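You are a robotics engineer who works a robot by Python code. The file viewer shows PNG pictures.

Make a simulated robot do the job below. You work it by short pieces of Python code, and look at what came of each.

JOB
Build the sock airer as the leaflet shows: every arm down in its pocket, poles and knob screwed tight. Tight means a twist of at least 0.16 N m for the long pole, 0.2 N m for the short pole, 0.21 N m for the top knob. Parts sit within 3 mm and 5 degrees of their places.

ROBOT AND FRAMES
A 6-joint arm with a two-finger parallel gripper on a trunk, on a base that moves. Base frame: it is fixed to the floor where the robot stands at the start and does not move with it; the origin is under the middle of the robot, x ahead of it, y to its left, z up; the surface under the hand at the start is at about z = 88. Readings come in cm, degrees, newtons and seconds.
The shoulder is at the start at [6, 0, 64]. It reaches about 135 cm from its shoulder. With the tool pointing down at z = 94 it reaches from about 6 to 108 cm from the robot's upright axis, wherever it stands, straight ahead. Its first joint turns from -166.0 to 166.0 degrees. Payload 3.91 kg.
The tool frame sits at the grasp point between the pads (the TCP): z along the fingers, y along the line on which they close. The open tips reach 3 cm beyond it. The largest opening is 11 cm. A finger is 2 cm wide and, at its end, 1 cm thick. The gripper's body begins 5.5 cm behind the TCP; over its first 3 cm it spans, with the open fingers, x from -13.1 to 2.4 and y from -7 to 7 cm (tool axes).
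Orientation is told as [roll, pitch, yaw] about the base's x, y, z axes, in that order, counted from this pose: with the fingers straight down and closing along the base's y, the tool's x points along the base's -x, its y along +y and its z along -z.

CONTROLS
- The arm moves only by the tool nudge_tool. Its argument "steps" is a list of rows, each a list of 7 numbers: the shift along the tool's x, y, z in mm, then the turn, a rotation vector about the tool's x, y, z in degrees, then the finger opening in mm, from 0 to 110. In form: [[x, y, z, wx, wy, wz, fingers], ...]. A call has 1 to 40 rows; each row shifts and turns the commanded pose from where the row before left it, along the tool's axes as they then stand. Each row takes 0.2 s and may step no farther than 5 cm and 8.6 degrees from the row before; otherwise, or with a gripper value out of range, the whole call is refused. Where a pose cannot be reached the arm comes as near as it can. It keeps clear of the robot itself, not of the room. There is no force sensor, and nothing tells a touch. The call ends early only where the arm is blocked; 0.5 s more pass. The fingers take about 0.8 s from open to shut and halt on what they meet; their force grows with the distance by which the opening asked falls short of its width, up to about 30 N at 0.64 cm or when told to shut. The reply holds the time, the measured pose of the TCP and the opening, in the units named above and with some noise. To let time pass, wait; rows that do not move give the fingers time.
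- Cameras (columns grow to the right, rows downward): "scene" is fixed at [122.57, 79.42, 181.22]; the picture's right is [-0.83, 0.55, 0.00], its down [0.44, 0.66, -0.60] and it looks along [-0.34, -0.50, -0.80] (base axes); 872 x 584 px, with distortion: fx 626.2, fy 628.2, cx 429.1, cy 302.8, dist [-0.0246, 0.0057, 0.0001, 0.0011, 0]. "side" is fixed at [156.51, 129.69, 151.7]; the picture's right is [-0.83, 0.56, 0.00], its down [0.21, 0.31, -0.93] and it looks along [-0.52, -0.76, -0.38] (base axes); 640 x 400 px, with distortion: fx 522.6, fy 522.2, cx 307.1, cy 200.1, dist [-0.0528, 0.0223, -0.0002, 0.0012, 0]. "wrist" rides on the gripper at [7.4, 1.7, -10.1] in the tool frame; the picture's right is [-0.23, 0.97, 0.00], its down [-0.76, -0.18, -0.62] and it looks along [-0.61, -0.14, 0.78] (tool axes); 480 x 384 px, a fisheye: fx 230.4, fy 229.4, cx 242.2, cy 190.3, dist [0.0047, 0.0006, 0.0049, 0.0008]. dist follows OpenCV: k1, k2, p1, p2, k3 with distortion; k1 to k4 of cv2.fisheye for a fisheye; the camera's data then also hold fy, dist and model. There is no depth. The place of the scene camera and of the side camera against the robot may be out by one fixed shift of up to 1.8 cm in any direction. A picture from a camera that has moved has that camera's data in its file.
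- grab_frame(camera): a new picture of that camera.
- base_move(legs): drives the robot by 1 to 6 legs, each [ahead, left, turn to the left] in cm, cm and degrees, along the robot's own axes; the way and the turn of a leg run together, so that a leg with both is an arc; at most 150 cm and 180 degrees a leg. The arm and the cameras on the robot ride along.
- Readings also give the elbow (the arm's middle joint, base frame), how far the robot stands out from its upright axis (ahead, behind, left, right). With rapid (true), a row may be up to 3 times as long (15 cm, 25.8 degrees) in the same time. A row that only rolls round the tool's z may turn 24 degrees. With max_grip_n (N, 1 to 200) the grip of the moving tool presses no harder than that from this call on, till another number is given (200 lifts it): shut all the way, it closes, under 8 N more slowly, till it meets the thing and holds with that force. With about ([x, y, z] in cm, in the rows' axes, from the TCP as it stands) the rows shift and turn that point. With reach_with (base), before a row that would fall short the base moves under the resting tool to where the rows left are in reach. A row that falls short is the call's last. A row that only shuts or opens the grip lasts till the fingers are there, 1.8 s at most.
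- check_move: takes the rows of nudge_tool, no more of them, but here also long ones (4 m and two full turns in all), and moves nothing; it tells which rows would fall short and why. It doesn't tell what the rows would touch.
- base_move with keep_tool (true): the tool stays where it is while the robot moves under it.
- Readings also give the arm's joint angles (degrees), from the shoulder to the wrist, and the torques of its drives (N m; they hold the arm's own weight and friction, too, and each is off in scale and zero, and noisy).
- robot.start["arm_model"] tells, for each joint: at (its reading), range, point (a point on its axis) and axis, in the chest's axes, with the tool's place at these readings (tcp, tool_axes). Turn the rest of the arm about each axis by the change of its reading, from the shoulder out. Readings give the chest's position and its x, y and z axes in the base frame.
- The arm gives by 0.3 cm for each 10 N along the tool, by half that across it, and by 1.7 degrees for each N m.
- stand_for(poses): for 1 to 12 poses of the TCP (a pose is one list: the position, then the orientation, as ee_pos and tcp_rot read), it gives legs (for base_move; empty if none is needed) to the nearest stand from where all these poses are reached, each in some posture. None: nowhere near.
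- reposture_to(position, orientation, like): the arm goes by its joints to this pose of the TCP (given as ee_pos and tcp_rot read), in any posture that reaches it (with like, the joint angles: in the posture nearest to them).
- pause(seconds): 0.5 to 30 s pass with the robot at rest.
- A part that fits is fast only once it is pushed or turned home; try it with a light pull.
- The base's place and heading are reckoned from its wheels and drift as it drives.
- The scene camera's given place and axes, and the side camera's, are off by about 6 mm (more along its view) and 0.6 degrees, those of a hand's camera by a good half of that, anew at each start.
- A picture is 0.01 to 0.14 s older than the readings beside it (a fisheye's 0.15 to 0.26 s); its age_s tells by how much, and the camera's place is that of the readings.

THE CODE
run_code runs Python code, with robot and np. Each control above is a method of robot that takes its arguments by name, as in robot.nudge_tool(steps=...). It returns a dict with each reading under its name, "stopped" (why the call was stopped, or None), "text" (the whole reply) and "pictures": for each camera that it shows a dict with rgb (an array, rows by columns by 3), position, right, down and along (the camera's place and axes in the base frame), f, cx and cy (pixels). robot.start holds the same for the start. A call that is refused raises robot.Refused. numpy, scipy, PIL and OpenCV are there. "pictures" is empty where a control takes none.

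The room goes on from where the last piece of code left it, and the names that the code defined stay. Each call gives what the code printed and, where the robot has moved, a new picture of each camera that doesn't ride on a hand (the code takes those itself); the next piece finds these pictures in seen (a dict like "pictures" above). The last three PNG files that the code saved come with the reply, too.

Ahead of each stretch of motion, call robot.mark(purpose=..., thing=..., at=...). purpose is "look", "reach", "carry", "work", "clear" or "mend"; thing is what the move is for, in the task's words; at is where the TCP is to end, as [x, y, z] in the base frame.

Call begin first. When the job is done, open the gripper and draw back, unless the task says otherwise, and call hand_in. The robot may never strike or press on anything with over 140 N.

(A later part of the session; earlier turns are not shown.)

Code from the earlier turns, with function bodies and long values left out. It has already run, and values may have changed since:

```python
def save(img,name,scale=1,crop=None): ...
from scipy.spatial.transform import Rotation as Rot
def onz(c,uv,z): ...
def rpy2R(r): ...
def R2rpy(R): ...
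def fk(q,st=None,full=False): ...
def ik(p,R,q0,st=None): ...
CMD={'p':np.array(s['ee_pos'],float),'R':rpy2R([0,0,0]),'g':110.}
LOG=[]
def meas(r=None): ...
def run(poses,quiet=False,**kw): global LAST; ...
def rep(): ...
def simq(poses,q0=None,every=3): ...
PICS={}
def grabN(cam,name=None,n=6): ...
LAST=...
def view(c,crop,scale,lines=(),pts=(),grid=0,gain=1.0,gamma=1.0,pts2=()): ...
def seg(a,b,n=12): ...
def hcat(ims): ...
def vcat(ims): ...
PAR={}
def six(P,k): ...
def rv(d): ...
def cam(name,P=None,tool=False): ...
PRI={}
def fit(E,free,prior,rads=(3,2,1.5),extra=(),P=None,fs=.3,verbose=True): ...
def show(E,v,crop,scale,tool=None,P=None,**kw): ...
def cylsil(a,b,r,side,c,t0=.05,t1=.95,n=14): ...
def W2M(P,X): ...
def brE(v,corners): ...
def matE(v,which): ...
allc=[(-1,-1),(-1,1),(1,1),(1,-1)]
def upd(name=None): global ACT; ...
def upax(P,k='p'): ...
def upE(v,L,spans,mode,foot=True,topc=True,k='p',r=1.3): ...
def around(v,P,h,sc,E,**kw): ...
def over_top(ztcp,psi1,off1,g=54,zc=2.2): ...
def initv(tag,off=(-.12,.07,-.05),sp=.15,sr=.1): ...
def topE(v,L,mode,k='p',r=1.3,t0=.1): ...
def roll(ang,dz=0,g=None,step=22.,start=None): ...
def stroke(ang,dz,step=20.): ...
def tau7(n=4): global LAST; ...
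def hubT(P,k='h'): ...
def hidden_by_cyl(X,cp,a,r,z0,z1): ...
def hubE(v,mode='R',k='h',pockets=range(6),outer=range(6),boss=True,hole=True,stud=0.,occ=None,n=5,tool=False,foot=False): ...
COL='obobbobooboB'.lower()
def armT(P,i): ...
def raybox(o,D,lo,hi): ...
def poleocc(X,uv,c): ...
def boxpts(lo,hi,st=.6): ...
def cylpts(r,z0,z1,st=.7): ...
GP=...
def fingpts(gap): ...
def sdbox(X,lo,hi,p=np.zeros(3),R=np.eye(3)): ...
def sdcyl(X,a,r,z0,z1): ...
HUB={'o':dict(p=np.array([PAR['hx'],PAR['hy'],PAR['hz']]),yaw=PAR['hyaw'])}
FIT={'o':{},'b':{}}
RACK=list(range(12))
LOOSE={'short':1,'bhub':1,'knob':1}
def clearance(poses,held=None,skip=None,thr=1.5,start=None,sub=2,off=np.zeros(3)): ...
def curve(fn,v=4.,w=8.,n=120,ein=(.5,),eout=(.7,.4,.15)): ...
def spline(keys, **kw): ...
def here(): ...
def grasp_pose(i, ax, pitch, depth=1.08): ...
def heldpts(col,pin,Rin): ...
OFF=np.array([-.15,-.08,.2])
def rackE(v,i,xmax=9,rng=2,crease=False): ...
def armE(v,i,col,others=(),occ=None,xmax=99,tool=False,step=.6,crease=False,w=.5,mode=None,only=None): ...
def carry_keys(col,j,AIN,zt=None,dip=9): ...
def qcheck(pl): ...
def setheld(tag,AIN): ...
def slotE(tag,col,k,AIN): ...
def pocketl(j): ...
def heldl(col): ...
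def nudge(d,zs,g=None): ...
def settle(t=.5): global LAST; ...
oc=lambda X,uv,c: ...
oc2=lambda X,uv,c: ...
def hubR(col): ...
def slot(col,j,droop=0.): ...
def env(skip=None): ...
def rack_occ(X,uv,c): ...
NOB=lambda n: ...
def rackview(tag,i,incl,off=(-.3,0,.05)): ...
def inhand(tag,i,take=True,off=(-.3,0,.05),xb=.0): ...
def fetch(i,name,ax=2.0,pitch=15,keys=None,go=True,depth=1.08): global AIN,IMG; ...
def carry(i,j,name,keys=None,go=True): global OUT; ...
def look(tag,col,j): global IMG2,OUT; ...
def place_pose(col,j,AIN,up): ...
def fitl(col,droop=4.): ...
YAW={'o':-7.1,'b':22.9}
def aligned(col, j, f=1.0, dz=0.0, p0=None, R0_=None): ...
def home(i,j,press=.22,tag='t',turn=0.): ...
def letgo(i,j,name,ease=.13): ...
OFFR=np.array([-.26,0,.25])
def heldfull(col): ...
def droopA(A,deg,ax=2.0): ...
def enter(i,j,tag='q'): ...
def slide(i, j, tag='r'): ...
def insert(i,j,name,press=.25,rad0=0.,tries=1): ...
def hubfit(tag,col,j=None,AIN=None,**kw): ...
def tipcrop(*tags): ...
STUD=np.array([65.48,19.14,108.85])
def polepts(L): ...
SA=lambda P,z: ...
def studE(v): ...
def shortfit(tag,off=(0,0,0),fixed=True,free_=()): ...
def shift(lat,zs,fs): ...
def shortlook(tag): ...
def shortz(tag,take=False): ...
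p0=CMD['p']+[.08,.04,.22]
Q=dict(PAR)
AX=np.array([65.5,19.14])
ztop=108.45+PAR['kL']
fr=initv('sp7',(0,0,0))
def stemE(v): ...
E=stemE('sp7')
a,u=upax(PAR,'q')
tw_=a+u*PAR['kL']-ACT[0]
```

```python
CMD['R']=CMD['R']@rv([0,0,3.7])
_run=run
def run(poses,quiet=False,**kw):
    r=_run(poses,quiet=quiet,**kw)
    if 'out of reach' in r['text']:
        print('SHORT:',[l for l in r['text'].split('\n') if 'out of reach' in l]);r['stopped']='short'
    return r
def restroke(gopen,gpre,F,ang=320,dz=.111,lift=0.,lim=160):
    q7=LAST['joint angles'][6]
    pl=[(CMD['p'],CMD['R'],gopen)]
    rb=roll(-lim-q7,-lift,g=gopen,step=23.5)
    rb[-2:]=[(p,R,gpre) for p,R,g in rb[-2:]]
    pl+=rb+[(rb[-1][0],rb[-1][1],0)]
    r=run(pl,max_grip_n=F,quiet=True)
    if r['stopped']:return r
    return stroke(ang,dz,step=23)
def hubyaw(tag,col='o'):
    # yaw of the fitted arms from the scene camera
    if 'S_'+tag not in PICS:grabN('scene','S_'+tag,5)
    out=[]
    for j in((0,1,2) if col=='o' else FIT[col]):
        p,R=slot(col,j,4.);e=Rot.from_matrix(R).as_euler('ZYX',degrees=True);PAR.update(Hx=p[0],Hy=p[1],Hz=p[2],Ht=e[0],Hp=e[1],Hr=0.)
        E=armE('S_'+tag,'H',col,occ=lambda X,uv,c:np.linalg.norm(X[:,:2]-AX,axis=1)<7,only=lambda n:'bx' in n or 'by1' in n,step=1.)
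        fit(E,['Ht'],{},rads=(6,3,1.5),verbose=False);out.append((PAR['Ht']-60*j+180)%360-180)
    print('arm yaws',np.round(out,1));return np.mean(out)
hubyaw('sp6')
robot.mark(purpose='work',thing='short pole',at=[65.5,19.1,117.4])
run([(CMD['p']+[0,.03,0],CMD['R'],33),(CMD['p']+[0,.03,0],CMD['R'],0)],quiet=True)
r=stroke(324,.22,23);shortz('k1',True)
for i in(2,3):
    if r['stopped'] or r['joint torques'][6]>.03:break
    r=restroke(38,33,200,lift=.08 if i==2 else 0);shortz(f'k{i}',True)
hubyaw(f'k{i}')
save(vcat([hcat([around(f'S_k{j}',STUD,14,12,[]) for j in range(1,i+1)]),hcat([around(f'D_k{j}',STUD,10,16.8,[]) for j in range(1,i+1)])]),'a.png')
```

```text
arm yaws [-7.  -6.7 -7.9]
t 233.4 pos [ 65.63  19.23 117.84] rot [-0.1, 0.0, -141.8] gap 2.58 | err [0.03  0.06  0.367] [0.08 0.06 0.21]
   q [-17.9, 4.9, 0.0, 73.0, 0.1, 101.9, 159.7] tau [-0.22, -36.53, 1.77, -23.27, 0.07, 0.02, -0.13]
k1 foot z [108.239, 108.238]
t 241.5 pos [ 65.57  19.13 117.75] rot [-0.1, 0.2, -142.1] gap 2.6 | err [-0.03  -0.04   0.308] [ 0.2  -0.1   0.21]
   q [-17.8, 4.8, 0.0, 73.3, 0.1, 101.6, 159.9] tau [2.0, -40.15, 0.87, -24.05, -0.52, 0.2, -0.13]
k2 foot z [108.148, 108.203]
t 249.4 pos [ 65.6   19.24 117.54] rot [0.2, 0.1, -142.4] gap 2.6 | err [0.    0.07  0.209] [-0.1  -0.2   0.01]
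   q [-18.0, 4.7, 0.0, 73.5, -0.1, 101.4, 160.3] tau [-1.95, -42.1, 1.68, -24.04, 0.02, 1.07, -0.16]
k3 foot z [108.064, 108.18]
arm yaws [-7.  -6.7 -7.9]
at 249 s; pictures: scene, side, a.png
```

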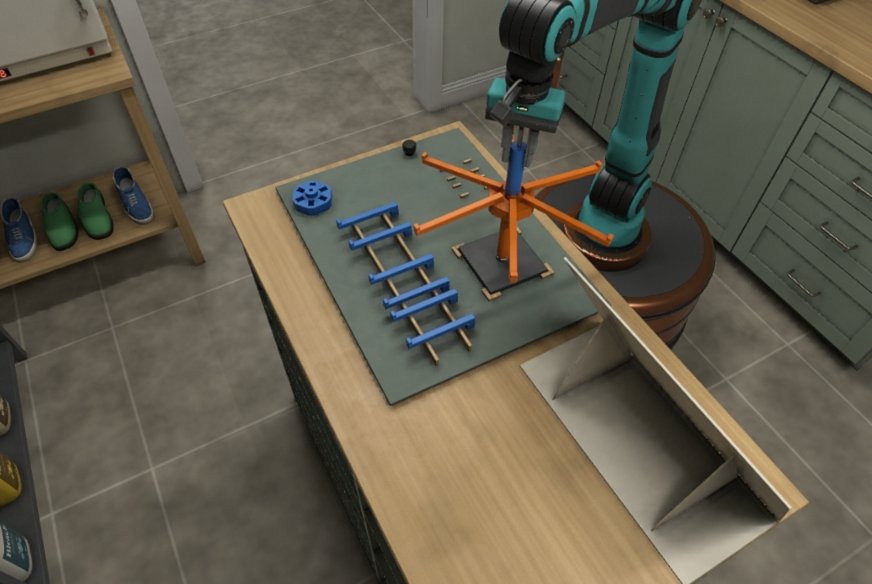

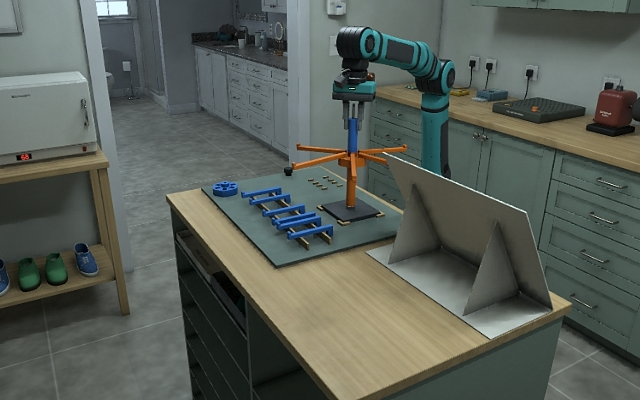

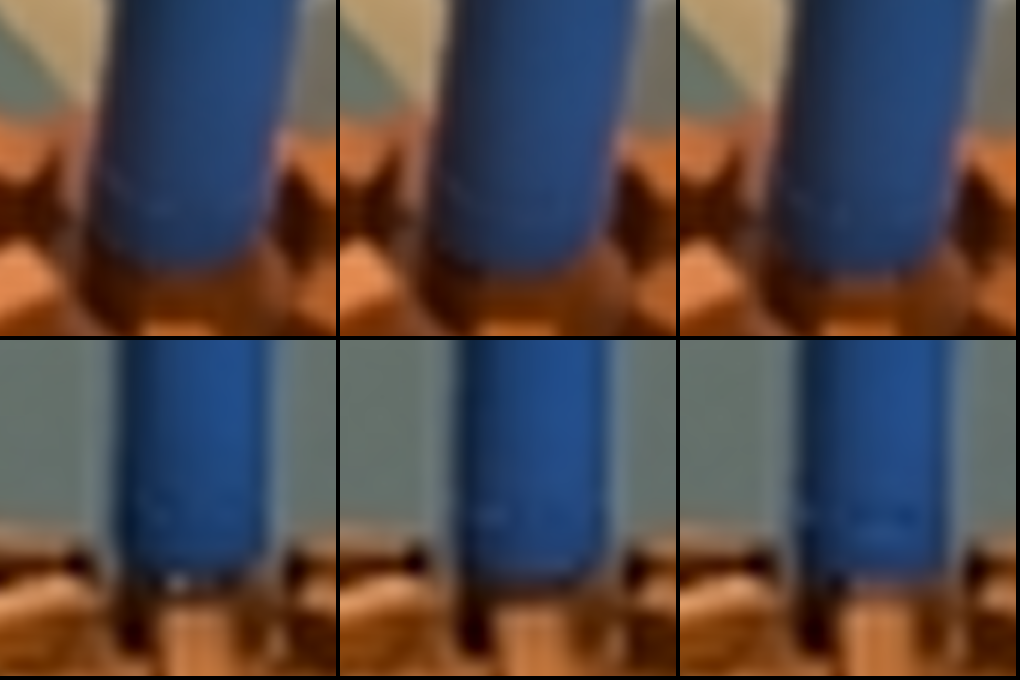

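```python
def hit(r,y0,tag):
    y=hubyaw(tag);return r['stopped'] or r['joint torques'][6]>.0 or abs(y-y0)>.7
y0=-7.2
r=restroke(38,33,200,ang=200,dz=.07)
done=hit(r,y0,'k4')
if not done:r=stroke(120,.04,23);done=hit(r,y0,'k5')
if not done:
    r=restroke(38,33,200,ang=60,dz=.02);done=hit(r,y0,'k6')
    for k in range(5):
        if done:break
        r=stroke(45,.015,15);done=hit(r,y0,f'k{7+k}')
shortz('kk',True)
```

```text
t 256.3 pos [ 65.7   19.18 117.62] rot [0.1, -0.2, -21.8] gap 2.58 | err [0.1   0.01  0.359] [ 0.02 -0.22  0.31]
   q [-17.9, 4.7, 0.0, 73.6, -0.1, 101.3, 39.7] tau [-0.3, -39.86, 1.4, -24.21, 0.14, -0.36, -0.2]
arm yaws [-6.8 -6.7 -8. ]
t 258.2 pos [ 65.66  19.19 117.57] rot [0.1, -0.3, -141.7] gap 2.58 | err [0.06  0.02  0.349] [-0.26  0.17  0.41]
   q [-17.9, 4.9, 0.0, 73.5, -0.2, 101.7, 159.7] tau [-0.23, -38.42, 1.49, -24.23, -0.31, -0.3, -0.15]
arm yaws [-6.9 -6.8 -7.9]
t 264.4 pos [ 65.57  19.25 117.47] rot [-0.1, 0.2, 117.7] gap 2.58 | err [-0.03   0.08   0.269] [-0.13 -0.18  0.11]
   q [-18.0, 4.6, 0.0, 73.8, -0.2, 101.1, -99.8] tau [-2.42, -44.48, 0.53, -28.35, 0.95, -0.43, -0.11]
arm yaws [-6.8 -6.7 -8.1]
t 265.7 pos [ 65.57  19.22 117.45] rot [0.0, 0.1, 73.0] gap 2.58 | err [-0.03   0.05   0.264] [-0.1   0.03  0.41]
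   q [-17.9, 4.7, 0.0, 73.8, -0.2, 101.3, -55.1] tau [-1.19, -42.78, 1.96, -29.39, 0.59, -1.24, -0.14]
arm yaws [-6.8 -6.8 -8.1]
t 267.0 pos [ 65.62  19.3  117.48] rot [0.0, 0.1, 28.5] gap 2.6 | err [0.02  0.13  0.309] [-0.05  0.09  0.91]
   q [-18.0, 4.8, 0.0, 73.7, -0.1, 101.4, -10.5] tau [-1.76, -44.01, 0.82, -26.47, 0.56, 0.17, 0.24]
arm yaws [-7.2 -7.  -8.3]
kk foot z [107.934, 108.013]
at 267 s; pictures: scene, side
```

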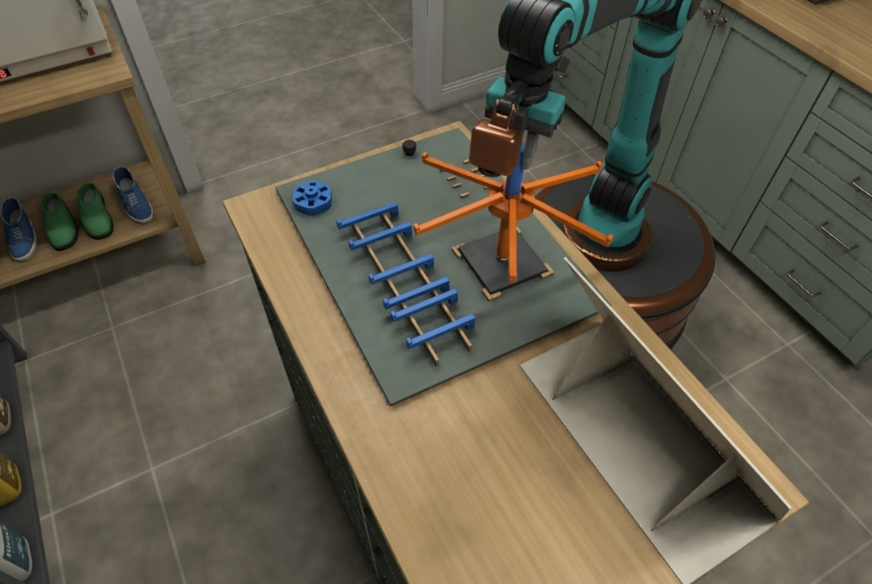

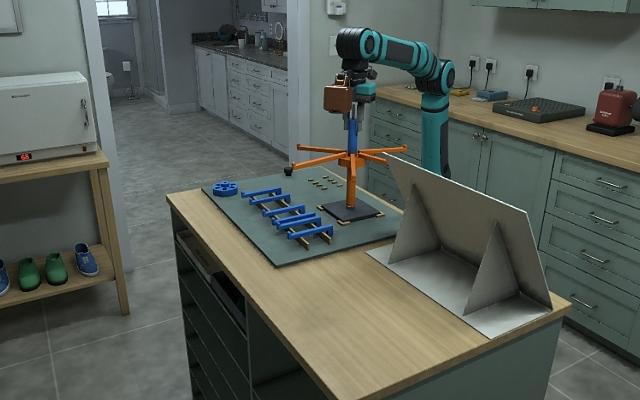

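```python
t=tau7(4)
if t<.3:
    stroke(20,0,7);tau7(4)
hubyaw('k20')
```

```text
tau7 [0.24, 0.08, 0.0, 0.08, 0.04] twist 0.22
t 270.2 pos [ 65.58  19.26 117.51] rot [-0.2, 0.2, 9.0] gap 2.6 | err [-0.02   0.09   0.339] [-0.23  0.17  1.41]
   q [-17.9, 4.8, 0.0, 73.6, -0.1, 101.5, 8.9] tau [-2.49, -43.07, 0.94, -26.47, 0.49, 0.08, 0.18]
tau7 [0.18, 0.24, 0.14, 0.13, 0.09] twist 0.28
arm yaws [-7.5 -7.4 -8.7]
at 272 s; pictures: scene, side
```

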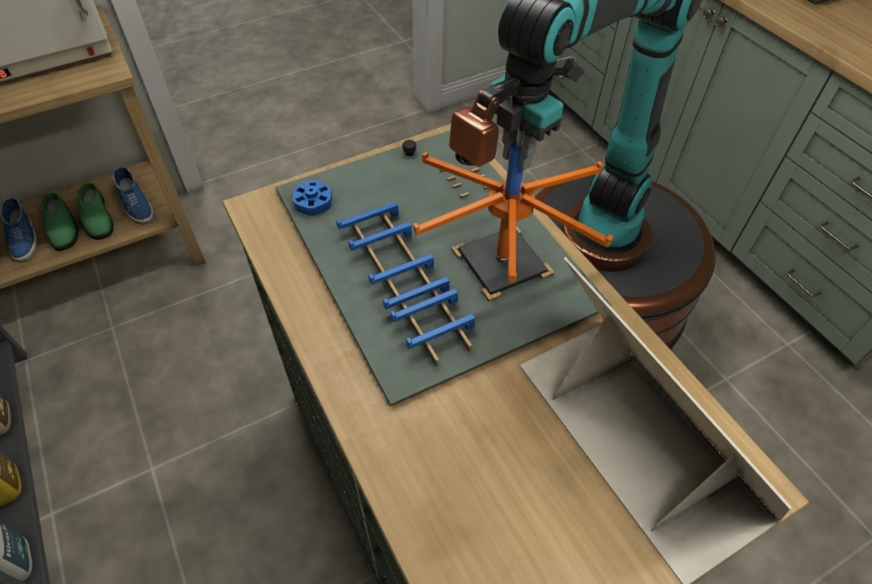

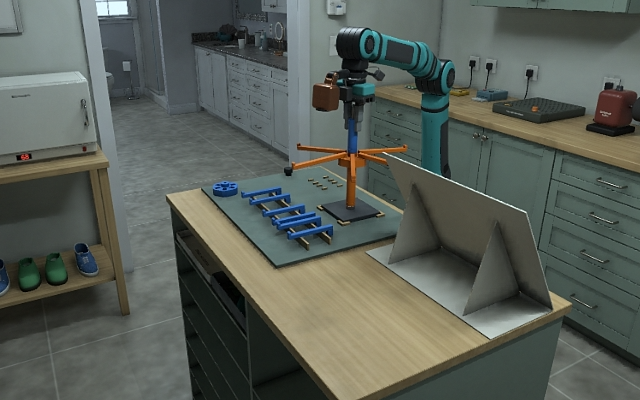

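```python
robot.mark(purpose='clear',thing='short pole',at=[65.5,19.1,126])
run([(CMD['p'],CMD['R'],44)],quiet=True)
grabN('wrist','sp8',8);grabN('scene','S_sp8',8);grabN('side','D_sp8',8)
fr=initv('sp8',(0,0,0));PAR.update(qx=65.5,qy=19.14,qz=107.97,qa=0.,qb=0.)
E=stemE('sp8')+matE('sp8',['x0','y0','y1'])
for o in E:
    if o['name'].startswith('mat'):o['vis']=lambda X,uv,c:~rack_occ(X,uv,c)
fit(E,fr,PRI,rads=(5,3),verbose=False)
h=HUB['o'];PAR.update(hx=h['p'][0],hy=h['p'][1],hz=h['p'][2],hyaw=-8,ha=0.,hbb=0.)
def occ_o(X,uv,c):
    b=hidden_by_cyl(X,c['position'],AX,1.5,108,122);cp=c['position']
    for k in FIT['o']:
        ps,Rs=slot('o',k,4.);b|=np.isfinite(raybox((cp-ps)@Rs,(X-cp)@Rs,(-.3,-.85,-1.6),(17,.85,.2)))
    return b
Eh=hubE('sp8',pockets=[],hole=False,boss=False,occ=occ_o)+hubE('sp7',pockets=[],hole=False,boss=False,occ=occ_o)[:0]
spq=[(s_,(.03,.6)) for s_ in(1,-1)]
Ef=upE('S_sp8','kL',spq,'bl',k='q',topc=False,foot=False)+upE('D_sp8','kL',spq,'bl',k='q',topc=False,foot=False)
PRI.update(qa=(0,.2),qb=(0,.2),qz=(107.97,.05),qx=(65.5,.04),qy=(19.14,.04))
fit(E+Eh+Ef,fr+['qx','qy','qz','qa','qb','hyaw'],PRI,rads=(3,2,1.5));upd('sp8')
a,u=upax(PAR,'q');TOP=a+u*PAR['kL'];print('top',TOP,'top - tcp',TOP-ACT[0],six(PAR,'v_sp8_'))
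HUB['o'].update(yaw=PAR['hyaw'],stem=TOP[2]);hubyaw('sp8')
b0=onz(cam('S_sp8'),[(311.5,189.8)],92.57)[0];print(b0)
PAR.update(hx=b0[0],hy=b0[1],hz=91.37,hyaw=0.)
Eb=hubE('S_sp8','B',foot=True,boss=False,n=4)+hubE('D_sp8','B',pockets=[],foot=True,boss=False,hole=False,n=4)
fit(Eb,['hx','hy','hyaw'],{},rads=(3,2,1.5));BH=dict(p=hubT(PAR)[0],yaw=PAR['hyaw'])
save(hcat([show(E+Eh,'sp8',(130,0,350,230),2.3),around('S_sp8',BH['p'],28,9.4,Eb)]),'a.png')
```

```text
qx=65.479(0.03) qy=19.148(0.03) qz=108.022(0.04) qa=0.042(0.18) qb=-0.016(0.16) hyaw=-6.828(2.91)
n 182 mad 0.26 rms 0.43
top [ 65.486  19.145 117.365] top - tcp [-0.023 -0.093 -0.091] [-0.071  0.099 -0.074  0.132  0.01   0.048]
arm yaws [-7.7 -7.6 -8.8]
[ 88.577 -16.421  92.57 ]
hx=88.672(0.03) hy=-16.665(0.03) hyaw=-0.009(0.78)
n 248 mad 0.14 rms 0.27
at 273 s; pictures: scene, side, a.png
```

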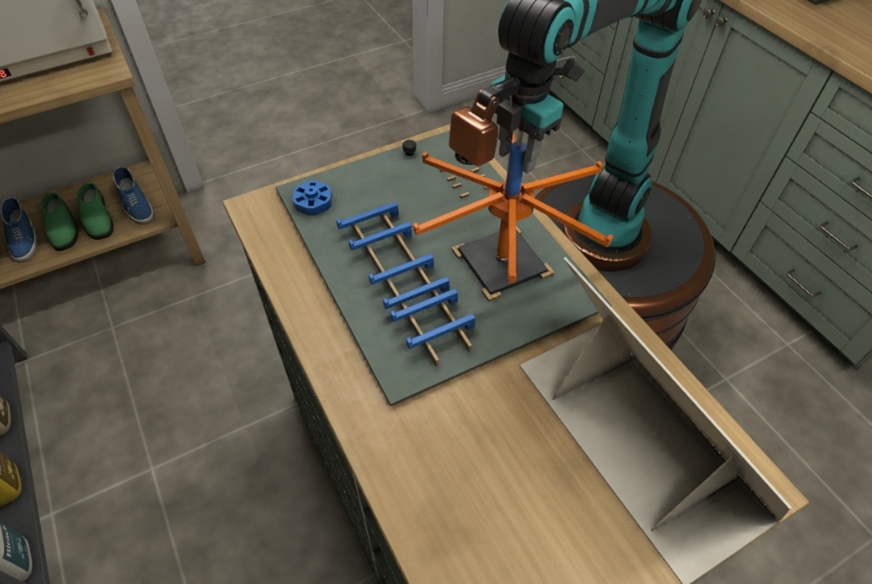

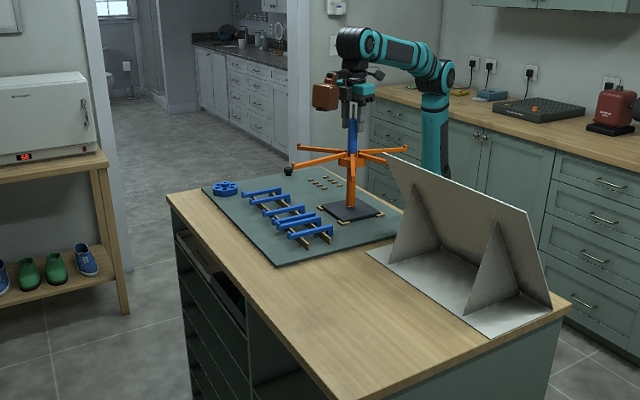

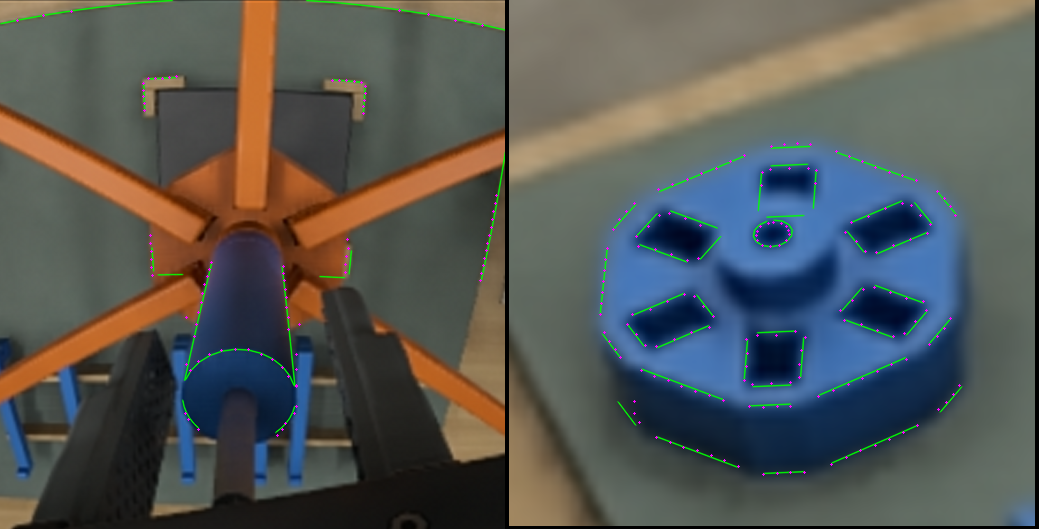

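```python
HUB['o']['yaw']=-8.;YAW['b']=22.
for z in(123,125,127.3,128.5):print(z,ik(np.array([65.5,19.1,z]),rpy2R([0,0,25]),[-18,5,0,65,0,108,0])[0].round(0))
HUB['b']=dict(p=np.array([65.49,19.15,119.45]),yaw=22.,tilt=np.zeros(2))
def nominalA(ax,pitch,depth=1.08,flip=False):
    pg,rg=grasp_pose(4,ax,pitch,depth);p,R=armT(PAR,4);Rg=rpy2R(rg);return Rg.T@(p-pg),Rg.T@R
for yawb,j,ax,pitches in[(22,0,5.5,(-4,0,4)),(22,5,5.5,(0,5,10)),(22,1,5.5,(0,5,10)),(22,2,5.5,(15,25)),(22,4,5.5,(15,25)),(22,3,5.5,(25,)),(28,3,5.5,(25,)),(31,3,5.5,(25,))]:
    HUB['b']['yaw']=yawb
    for pt_ in pitches:
        p,r=place_pose('b',j,nominalA(ax,pt_),3.2);q,e=ik(p,rpy2R(r),[-18,5,0,70,0,100,18-r[2]]);print(yawb,j,pt_,r.round(),q.round(0))
del HUB['b']
LOOSE['bhub']=0
for i,ax,pitches in[(4,5.5,(20,25)),(4,6.5,(15,20,25)),(3,5.5,(5,15,25)),(6,5.5,(5,15,25)),(1,5.5,(0,5,10)),(9,5.5,(0,5,10)),(11,5.5,(0,)),(11,2.,(0,))]:
    for pt_ in pitches:
        pg,rg=grasp_pose(i,ax,pt_);print(i,ax,pt_,end=' ');ps=[(pg+[0,0,z],rpy2R(rg),22) for z in(0,1.1,2.2)]
        res=clearance(ps,skip=i,start=ps[0],thr=2.5,sub=1) if False else None
        O=env(i);out={}
        for p,R,g in ps:
            for n,X in GP.items():
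                for m,f in O.items():
                    d=f(X@R.T+p).min()
                    if d<2.2:out[n+'-'+m]=min(out.get(n+'-'+m,9),round(float(d),1))
        print(out)
LOOSE['bhub']=1
```

```text
123 [-18.   7.   0.  65.   0. 108.  -7.]
125 [-18.   8.   0.  62.   0. 110.  -7.]
127.3 [-18.   9.   0.  57.   0. 113.  -7.]
128.5 [-18.  10.   0.  55.   0. 115.  -7.]
22 0 -4 [ 0. -4. 22.] [-18.  15.   0.  51.   0. 110.  -4.]
22 0 0 [ 0.  0. 22.] [-18.  17.   0.  48.   0. 115.  -4.]
22 0 4 [ 0.  4. 22.] [-18.  20.   0.  45.  -0. 120.  -4.]
22 5 0 [  0.   0. -38.] [-13.  13.   0.  54.   0. 113.  51.]
22 5 5 [ -0.   5. -38.] [-11.  15.   0.  51.   4. 117.  51.]
22 5 10 [  0.  10. -38.] [-10.  17.   0.  49.   9. 120.  52.]
22 1 0 [ 0.  0. 82.] [-24.  12.   0.  55.   0. 113. -58.]
22 1 5 [ 0.  5. 82.] [-25.  14.   0.  53.  -5. 116. -59.]
22 1 10 [-0. 10. 82.] [-27.  15.   0.  52.  -9. 119. -60.]
22 2 15 [  0.  15. 142.] [ -29.    1.    0.   69.  -14.  103. -117.]
22 2 25 [  0.  25. 142.] [ -33.   -1.    0.   73.  -24.   98. -114.]
22 4 15 [  0.  15. -98.] [ -6.   3.   0.  67.  15. 105. 108.]
22 4 25 [  0.  25. -98.] [ -2.   2.   0.  70.  25. 102. 107.]
22 3 25 [   0.   25. -158.] [-16. -10.   0.  82.   2.  83. 175.]
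28 3 25 [   0.   25. -152.] [-14. -10.   0.  82.   6.  83. 167.]
31 3 25 [  -0.   25. -149.] [-13.  -9.   0.  81.   8.  84. 163.]
4 5.5 20 {'flange-fito0': 1.1, 'cam-fito0': 1.2, 'body-fito0': 1.5}
4 5.5 25 {'cam-fito0': 1.3}
4 6.5 15 {'body-fito0': 1.5, 'flange-fito0': 0.9, 'cam-fito0': 1.2}
4 6.5 20 {'cam-fito0': 1.3, 'flange-fito0': 2.1}
4 6.5 25 {'cam-fito0': 1.3}
3 5.5 5 {'body-fito0': -0.4, 'flange-fito0': 0.8}
3 5.5 15 {'body-fito0': 0.5, 'flange-fito0': 1.8}
3 5.5 25 {}
6 5.5 5 {'body-fito0': -0.4, 'flange-fito0': 0.9, 'cam-fito0': 1.0}
6 5.5 15 {'body-fito0': 0.5, 'flange-fito0': 2.0, 'cam-fito0': 1.0}
6 5.5 25 {'cam-fito0': 1.1}
1 5.5 0 {'cam-fito1': -0.4}
1 5.5 5 {'cam-fito1': 0.5}
1 5.5 10 {'cam-fito1': 1.6}
9 5.5 0 {'cam-fito5': -0.1}
9 5.5 5 {'cam-fito5': 1.0}
9 5.5 10 {}
11 5.5 0 {'cam-fito5': 1.4}
11 2.0 0 {'cam-fito5': 2.0}
at 273 s; pictures: none, as the robot has not moved
```

```python
S=cam('S_sp8');D=cam('D_sp8')
print('wall foot',onz(S,[(417,100),(431,111),(515,82),(531,70)],0).round(0).tolist())
print('cabinet foot',onz(S,[(600,135),(733,252),(857,368)],0).round(0).tolist())
print('table top corners',W2M(PAR,onz(S,[(460,122),(224,201),(807,502)],88.9)).round(1).tolist())
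def armcaps(q,st):
    p,R,pts=fk(q,st,True);w=pts[5];a=pts[4];u=(w-a)/np.linalg.norm(w-a)
    return dict(elbow=pts[3],f0=a-u*10,wrist=w,sh=pts[1],u=u)
cp=armcaps(LAST['joint angles'],LAST)
def caps_lines(c,cp,r=5):
    return [cylsil(cp['f0'],cp['wrist'],r,sd,c,0,1) for sd in(1,-1)]
r_=[l[1] for l in LOG if abs(l[1]['t']-208.9)<.01][0];print({k:v.round(1) for k,v in cp.items()})
save(hcat([view(D,(320,20,480,130),4.6,caps_lines(D,cp,4.5)),view(S,(480,0,720,165),3.07,caps_lines(S,cp,4.5))]),'a.png')
c=cam('sp7');save(hcat([view(cam('lp11'),(0,120,480,260),2.2,gamma=.7)]),'b.png')
```

```text
wall foot [[-18.0, -144.0, 0.0], [-19.0, -133.0, -0.0], [-68.0, -130.0, 0.0], [-81.0, -134.0, 0.0]]
cabinet foot [[-74.0, -75.0, 0.0], [-68.0, 8.0, 0.0], [-62.0, 67.0, 0.0]]
table top corners [[-14.3, -43.0, 88.9], [44.0, -42.1, 88.9], [-16.7, 62.3, 88.9]]
{'elbow': array([ 15.2,   2.9, 122.7]), 'f0': array([ 21.3,   4.9, 128.8]), 'wrist': array([ 65.3,  19.1, 138.3]), 'sh': array([ 6. , -0.1, 64.1]), 'u': array([0.9, 0.3, 0.2])}
at 273 s; pictures: a.png, b.png
```

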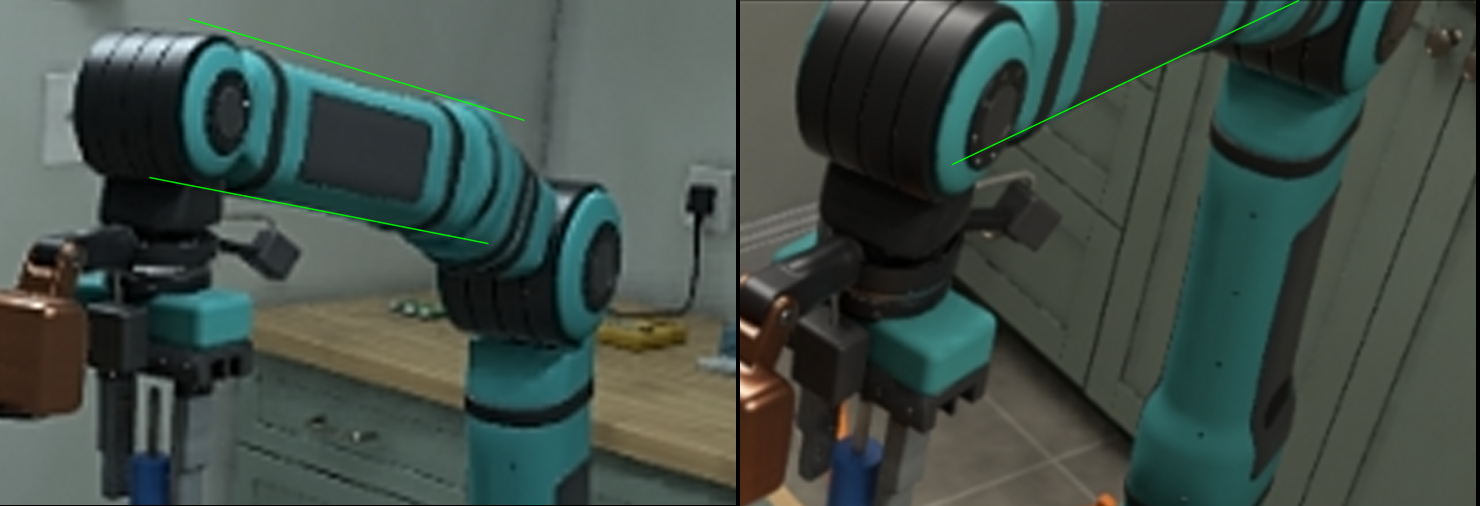

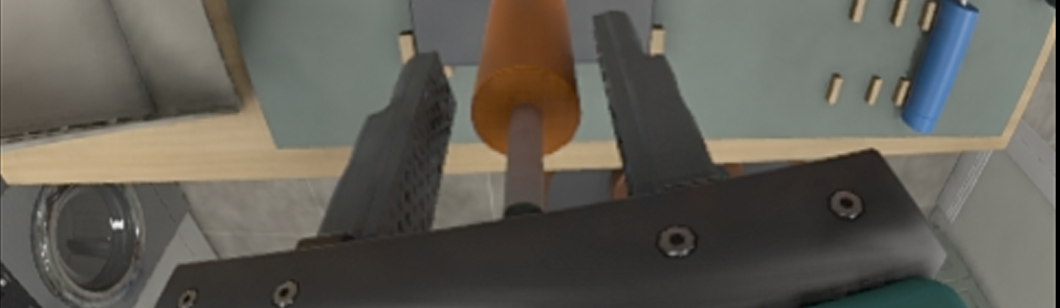

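```python
import inspect, time
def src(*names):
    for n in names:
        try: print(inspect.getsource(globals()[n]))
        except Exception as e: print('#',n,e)
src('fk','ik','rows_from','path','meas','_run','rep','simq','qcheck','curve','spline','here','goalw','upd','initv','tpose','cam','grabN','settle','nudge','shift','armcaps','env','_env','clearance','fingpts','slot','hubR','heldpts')
```

```text
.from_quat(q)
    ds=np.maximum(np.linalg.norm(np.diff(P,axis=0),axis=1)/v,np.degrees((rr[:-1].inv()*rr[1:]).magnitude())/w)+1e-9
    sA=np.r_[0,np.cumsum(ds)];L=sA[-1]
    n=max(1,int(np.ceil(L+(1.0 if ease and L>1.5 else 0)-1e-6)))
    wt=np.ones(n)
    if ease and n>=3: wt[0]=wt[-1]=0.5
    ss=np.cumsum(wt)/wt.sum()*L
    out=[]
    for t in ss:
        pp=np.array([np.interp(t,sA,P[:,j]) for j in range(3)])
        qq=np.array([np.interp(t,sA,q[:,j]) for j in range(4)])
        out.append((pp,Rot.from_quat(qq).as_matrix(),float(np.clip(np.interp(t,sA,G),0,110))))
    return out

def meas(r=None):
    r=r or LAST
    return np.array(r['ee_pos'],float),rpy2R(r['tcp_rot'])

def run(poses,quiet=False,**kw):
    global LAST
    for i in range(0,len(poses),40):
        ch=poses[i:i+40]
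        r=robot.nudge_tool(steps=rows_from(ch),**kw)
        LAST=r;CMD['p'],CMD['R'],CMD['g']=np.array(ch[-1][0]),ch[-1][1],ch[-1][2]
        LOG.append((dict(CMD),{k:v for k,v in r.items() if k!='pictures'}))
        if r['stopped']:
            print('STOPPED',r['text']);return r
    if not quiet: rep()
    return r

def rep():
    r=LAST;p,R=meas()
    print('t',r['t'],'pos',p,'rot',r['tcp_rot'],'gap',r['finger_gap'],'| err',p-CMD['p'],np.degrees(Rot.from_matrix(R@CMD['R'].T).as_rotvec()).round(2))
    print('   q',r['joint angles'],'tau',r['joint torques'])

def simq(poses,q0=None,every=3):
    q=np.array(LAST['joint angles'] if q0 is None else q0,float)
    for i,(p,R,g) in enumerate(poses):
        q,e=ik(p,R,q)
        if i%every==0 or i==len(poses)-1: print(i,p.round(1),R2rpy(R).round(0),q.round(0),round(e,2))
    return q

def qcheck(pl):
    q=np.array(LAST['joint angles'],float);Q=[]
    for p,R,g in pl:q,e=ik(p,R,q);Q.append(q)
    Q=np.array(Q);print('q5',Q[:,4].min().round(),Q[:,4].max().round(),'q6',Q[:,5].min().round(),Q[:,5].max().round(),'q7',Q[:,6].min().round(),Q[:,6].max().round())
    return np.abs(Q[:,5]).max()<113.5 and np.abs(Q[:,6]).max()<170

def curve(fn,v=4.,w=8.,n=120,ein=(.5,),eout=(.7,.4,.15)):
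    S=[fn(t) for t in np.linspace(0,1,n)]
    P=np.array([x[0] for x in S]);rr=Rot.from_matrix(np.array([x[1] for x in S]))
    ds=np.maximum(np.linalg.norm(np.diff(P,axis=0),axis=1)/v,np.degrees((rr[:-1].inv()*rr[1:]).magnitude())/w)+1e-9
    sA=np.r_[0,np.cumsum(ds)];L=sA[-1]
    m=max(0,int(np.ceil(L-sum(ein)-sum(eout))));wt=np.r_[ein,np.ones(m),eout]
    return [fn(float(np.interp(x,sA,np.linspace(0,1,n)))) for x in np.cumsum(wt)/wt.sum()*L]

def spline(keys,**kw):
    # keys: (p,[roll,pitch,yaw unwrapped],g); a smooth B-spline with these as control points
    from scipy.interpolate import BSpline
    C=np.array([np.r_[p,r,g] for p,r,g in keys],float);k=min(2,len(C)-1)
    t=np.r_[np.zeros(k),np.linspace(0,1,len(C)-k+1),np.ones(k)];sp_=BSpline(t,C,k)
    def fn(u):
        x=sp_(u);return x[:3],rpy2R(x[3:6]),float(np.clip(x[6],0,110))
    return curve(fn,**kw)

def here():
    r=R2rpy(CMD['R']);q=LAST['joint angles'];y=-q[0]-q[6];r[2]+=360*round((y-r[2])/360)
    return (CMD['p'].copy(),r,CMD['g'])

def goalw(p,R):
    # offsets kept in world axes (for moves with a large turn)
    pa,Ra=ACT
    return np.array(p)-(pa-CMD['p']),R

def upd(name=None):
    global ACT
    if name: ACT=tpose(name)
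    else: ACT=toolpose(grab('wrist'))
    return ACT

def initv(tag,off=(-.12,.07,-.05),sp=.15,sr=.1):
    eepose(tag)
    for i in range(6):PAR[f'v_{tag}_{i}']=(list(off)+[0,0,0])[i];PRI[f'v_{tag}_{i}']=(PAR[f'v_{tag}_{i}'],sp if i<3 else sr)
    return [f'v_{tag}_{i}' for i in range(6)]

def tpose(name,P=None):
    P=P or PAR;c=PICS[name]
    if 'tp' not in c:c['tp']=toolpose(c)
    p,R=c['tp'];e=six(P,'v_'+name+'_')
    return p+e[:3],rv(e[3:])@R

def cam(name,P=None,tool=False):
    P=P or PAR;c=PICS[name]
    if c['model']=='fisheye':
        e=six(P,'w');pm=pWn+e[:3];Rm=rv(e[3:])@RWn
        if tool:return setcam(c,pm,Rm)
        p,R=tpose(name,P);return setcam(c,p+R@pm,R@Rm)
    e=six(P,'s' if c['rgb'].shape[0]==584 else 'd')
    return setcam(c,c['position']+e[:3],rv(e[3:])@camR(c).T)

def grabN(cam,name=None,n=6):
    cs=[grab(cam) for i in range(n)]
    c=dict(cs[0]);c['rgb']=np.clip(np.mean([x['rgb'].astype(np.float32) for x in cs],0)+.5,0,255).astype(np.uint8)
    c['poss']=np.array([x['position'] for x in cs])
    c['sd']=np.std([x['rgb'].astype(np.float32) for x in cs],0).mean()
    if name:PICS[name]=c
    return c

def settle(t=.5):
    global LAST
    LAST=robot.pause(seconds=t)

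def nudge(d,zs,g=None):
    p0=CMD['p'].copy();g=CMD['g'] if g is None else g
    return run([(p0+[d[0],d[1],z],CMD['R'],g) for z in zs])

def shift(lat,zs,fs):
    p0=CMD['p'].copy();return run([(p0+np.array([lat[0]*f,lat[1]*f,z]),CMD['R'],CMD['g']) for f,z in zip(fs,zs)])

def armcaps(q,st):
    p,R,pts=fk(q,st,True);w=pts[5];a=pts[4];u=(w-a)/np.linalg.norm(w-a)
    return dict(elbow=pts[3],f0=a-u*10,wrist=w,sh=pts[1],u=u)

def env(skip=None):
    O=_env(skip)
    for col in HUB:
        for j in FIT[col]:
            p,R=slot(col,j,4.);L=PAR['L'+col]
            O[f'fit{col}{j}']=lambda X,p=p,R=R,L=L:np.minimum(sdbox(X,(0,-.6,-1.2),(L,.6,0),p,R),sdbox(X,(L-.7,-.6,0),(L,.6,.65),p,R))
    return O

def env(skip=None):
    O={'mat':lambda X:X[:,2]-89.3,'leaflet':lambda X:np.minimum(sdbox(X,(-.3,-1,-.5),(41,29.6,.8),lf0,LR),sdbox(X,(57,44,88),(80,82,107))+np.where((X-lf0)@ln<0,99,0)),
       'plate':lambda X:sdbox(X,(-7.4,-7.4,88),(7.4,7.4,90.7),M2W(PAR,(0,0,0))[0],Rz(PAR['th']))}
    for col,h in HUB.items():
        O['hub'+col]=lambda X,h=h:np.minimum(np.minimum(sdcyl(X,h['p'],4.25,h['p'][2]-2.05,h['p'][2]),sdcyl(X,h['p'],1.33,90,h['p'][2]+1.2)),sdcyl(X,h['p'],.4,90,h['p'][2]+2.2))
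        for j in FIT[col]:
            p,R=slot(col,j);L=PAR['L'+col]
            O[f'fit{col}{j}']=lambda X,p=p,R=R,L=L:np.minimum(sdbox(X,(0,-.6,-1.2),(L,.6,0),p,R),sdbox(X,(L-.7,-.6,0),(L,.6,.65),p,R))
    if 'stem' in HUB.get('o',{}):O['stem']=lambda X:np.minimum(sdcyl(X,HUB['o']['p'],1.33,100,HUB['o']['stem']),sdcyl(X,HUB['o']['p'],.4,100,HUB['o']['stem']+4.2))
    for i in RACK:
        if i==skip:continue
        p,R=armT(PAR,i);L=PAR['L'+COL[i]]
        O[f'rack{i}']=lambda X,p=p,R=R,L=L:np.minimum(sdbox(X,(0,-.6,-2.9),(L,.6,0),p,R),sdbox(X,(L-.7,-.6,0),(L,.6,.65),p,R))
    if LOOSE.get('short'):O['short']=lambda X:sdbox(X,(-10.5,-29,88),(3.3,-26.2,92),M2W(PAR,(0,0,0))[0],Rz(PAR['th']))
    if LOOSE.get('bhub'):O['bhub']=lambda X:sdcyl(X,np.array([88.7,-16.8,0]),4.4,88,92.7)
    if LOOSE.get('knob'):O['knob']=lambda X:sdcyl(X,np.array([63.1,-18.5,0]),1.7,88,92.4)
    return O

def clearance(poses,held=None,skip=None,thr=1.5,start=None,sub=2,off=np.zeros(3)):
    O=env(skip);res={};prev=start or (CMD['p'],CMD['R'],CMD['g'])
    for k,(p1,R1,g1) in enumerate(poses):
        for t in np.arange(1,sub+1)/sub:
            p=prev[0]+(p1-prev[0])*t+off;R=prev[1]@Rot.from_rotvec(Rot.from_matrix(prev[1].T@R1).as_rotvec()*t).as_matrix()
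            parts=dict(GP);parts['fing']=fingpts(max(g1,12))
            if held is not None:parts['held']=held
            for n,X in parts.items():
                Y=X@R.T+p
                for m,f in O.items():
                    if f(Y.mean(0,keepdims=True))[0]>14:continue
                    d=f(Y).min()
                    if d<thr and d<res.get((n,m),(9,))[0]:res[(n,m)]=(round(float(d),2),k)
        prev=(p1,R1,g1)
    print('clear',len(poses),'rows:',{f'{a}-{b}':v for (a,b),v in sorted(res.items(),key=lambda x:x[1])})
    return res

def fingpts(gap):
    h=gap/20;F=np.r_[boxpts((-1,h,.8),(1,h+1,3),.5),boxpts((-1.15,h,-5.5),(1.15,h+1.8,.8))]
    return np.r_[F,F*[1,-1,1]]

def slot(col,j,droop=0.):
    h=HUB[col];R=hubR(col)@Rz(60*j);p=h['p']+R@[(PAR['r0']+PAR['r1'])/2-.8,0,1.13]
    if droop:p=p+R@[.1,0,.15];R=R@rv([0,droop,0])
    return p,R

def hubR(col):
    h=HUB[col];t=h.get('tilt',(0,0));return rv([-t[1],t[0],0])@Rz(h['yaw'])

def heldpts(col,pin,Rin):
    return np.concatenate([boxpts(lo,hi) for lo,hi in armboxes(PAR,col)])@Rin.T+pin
at 273 s; pictures: none, as the robot has not moved
```

```python
print({k:(v.min(0).round(1),v.max(0).round(1)) for k,v in GP.items()});print(OFF,OFFR,HUB,FIT,LOOSE,RACK,YAW,allc,AX,TOP,BH,COL)
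print(robot.start['arm_model'])
c=grabN('scene','S_now',4);save(c['rgb'],'a.png')
c=grabN('side','D_now',4);save(c['rgb'],'b.png',1.5)
c=grabN('wrist','w_now',4);save(c['rgb'],'c.png',2)
```

```text
{'body': (array([-4.6, -6. , -9.8]), array([ 2.3,  6. , -5.5])), 'box': (array([-13.1,  -3.2, -15.3]), array([-3. ,  3.2, -4.6])), 'flange': (array([ -5.6,  -5.6, -25. ]), array([ 5.6,  5.6, -9.9])), 'cam': (array([  2.8,   0.1, -14.6]), array([10.1,  3.5, -9.4]))}
[-0.15 -0.08  0.2 ] [-0.26  0.    0.25] {'o': {'p': array([ 65.49,  19.15, 106.77]), 'yaw': -8.0, 'tilt': array([0., 0.]), 'stem': np.float64(117.36483816944215)}} {'o': {3: 5, 1: 0, 5: 10, 2: 2, 4: 8, 0: 7}, 'b': {}} {'short': 0, 'bhub': 1, 'knob': 1} [1, 3, 4, 6, 9, 11] {'o': -7.1, 'b': 22.0} [(-1, -1), (-1, 1), (1, 1), (1, -1)] [65.5  19.14] [ 65.486  19.145 117.365] {'p': array([ 88.672, -16.665,  91.37 ]), 'yaw': -0.009121347490566308} obobboboobob
{'at': [-5.84, -5.64, 0.0, 91.91, -0.02, 93.64, 5.84], 'range': [[-164.0, 164.0], [-84.0, 118.0], [0.0, 0.0], [2.0, 147.0], [-164.0, 164.0], [-115.0, 115.0], [-172.0, 172.0]], 'point': [[-0.12, -0.01, -14.93], [-0.16, -0.01, 0.07], [-1.94, -0.19, 17.76], [-1.53, -0.14, 59.51], [15.54, 1.6, 65.31], [52.47, 5.38, 67.82], [52.5, 5.38, 60.82]], 'axis': [[0.0025, 0.0002, -1.0], [-0.1017, 0.9948, -0.0001], [0.0, 0.0, 0.0], [-0.1017, 0.9948, -0.0001], [0.9925, 0.1014, 0.0675], [-0.1017, 0.9948, -0.0004], [0.0041, 0.0, -1.0]], 'slides': [False, False, False, False, False, False, False], 'tcp': [52.56, 5.38, 47.32], 'tool_axes': [[-1.0, 0.0, -0.0041], [0.0, 1.0, 0.0], [0.0041, 0.0, -1.0]]}
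at 273 s; pictures: a.png, b.png, c.png
```

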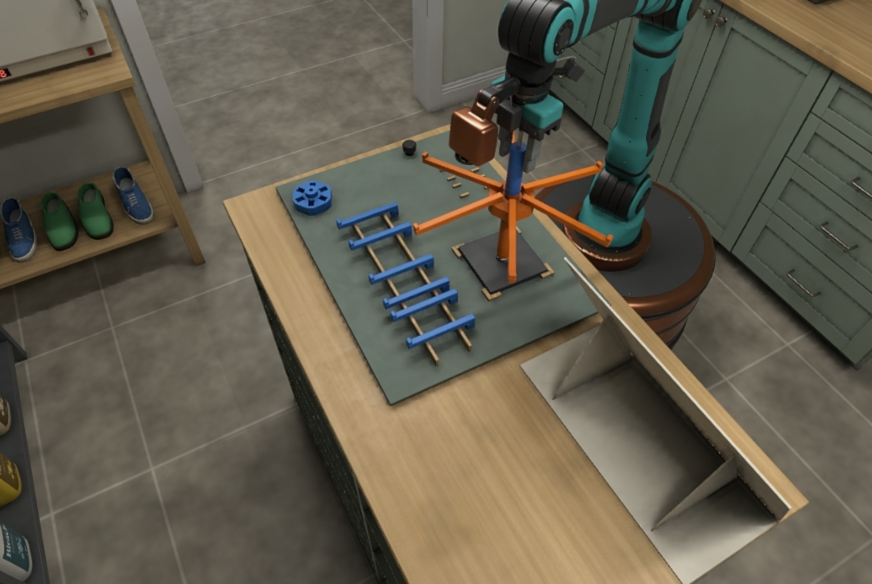

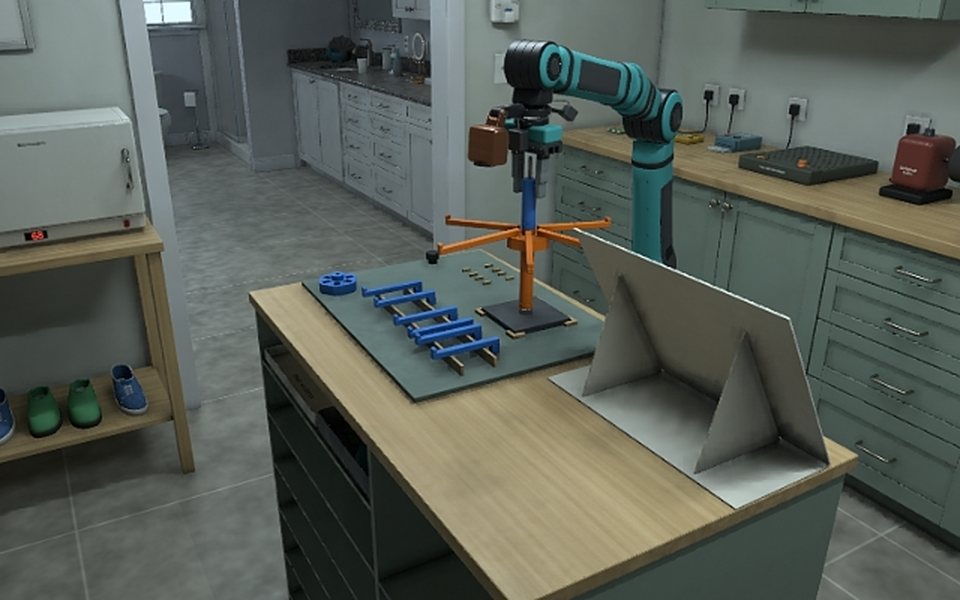

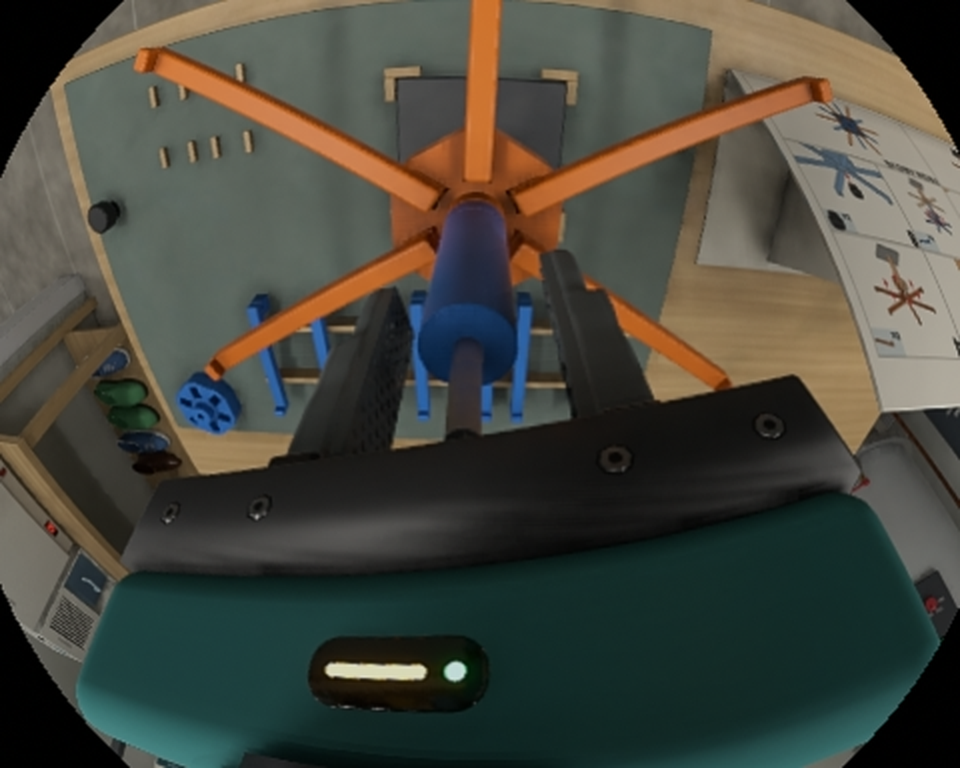

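```python
def armclear(poses,q0=None,st=None,skip=None,thr=3.0,off=np.zeros(3),quiet=False):
    st=st or LAST;q=np.array(st['joint angles'] if q0 is None else q0,float);O=env(skip);res={};Q=[]
    for k,(p,R,g) in enumerate(poses):
        q,e=ik(p+off,R,q,st);Q.append(np.r_[q,e]);c=armcaps(q,st)
        for n,X,r in(('fore',seg(c['f0'],c['wrist'],60),5.0),('wrist',c['wrist'][None],7.5),('upper',seg(c['sh'],c['elbow'],30),7.)):
            for m,f in O.items():
                if m=='mat':continue
                d=f(X).min()-r
                if d<thr and d<res.get((n,m),(9,))[0]:res[(n,m)]=(round(float(d),2),k)
    Q=np.array(Q)
    if not quiet:print('arm:',{f'{a}-{b}':v for (a,b),v in sorted(res.items(),key=lambda x:x[1])},'| q',' '.join(f'q{j+1}[{Q[:,j].min():.0f},{Q[:,j].max():.0f}]' for j in(0,1,3,4,5,6)),'ikerr %.2f'%Q[:,7].max())
    return res,Q
p0,r0,g0=here()
pl=spline([(p0,r0,44),(p0+[0,0,4],r0,50),(np.r_[p0[:2],125.1],r0,70)],v=3.)
armclear(pl);clearance(pl,off=OFF)
robot.mark(purpose='clear',thing='short pole',at=[65.5,19.2,125.3])
run(pl);settle();grabN('wrist','ref1',8)
fr=initv('ref1',(-.05,0,0),sp=.3,sr=.1)
E=stemE('ref1');fit(E,fr,PRI,rads=(4,2,1.5));upd('ref1');print(ACT[0],R2rpy(ACT[1]),six(PAR,'v_ref1_'))
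save(hcat([show(E,'ref1',(100,20,380,240),3.2),around('ref1',TOP+[0,0,1.5],35,10,E,gamma=.7)]),'a.png')
```

```text
arm: {} | q q1[-18,-18] q2[5,8] q4[61,72] q5[0,0] q6[103,111] q7[10,10] ikerr 0.00
clear 5 rows: {'fing-stem': (0.95, 0)}
t 275.2 pos [ 65.5   19.15 125.19] rot [0.2, 0.0, 8.1] gap 6.95 | err [-0.1  -0.02  0.09] [0.2  0.03 0.51]
   q [-17.8, 7.9, 0.0, 61.1, 0.1, 110.8, 9.8] tau [-0.58, -43.89, 1.77, -23.31, 0.0, -0.5, -0.14]

n 70 mad 0.19 rms 0.31
[ 65.557  19.147 124.939] [ 0.214 -0.007  8.042] [ 0.047 -0.003 -0.251  0.04   0.006  0.004]
at 276 s; pictures: scene, side, a.png
```

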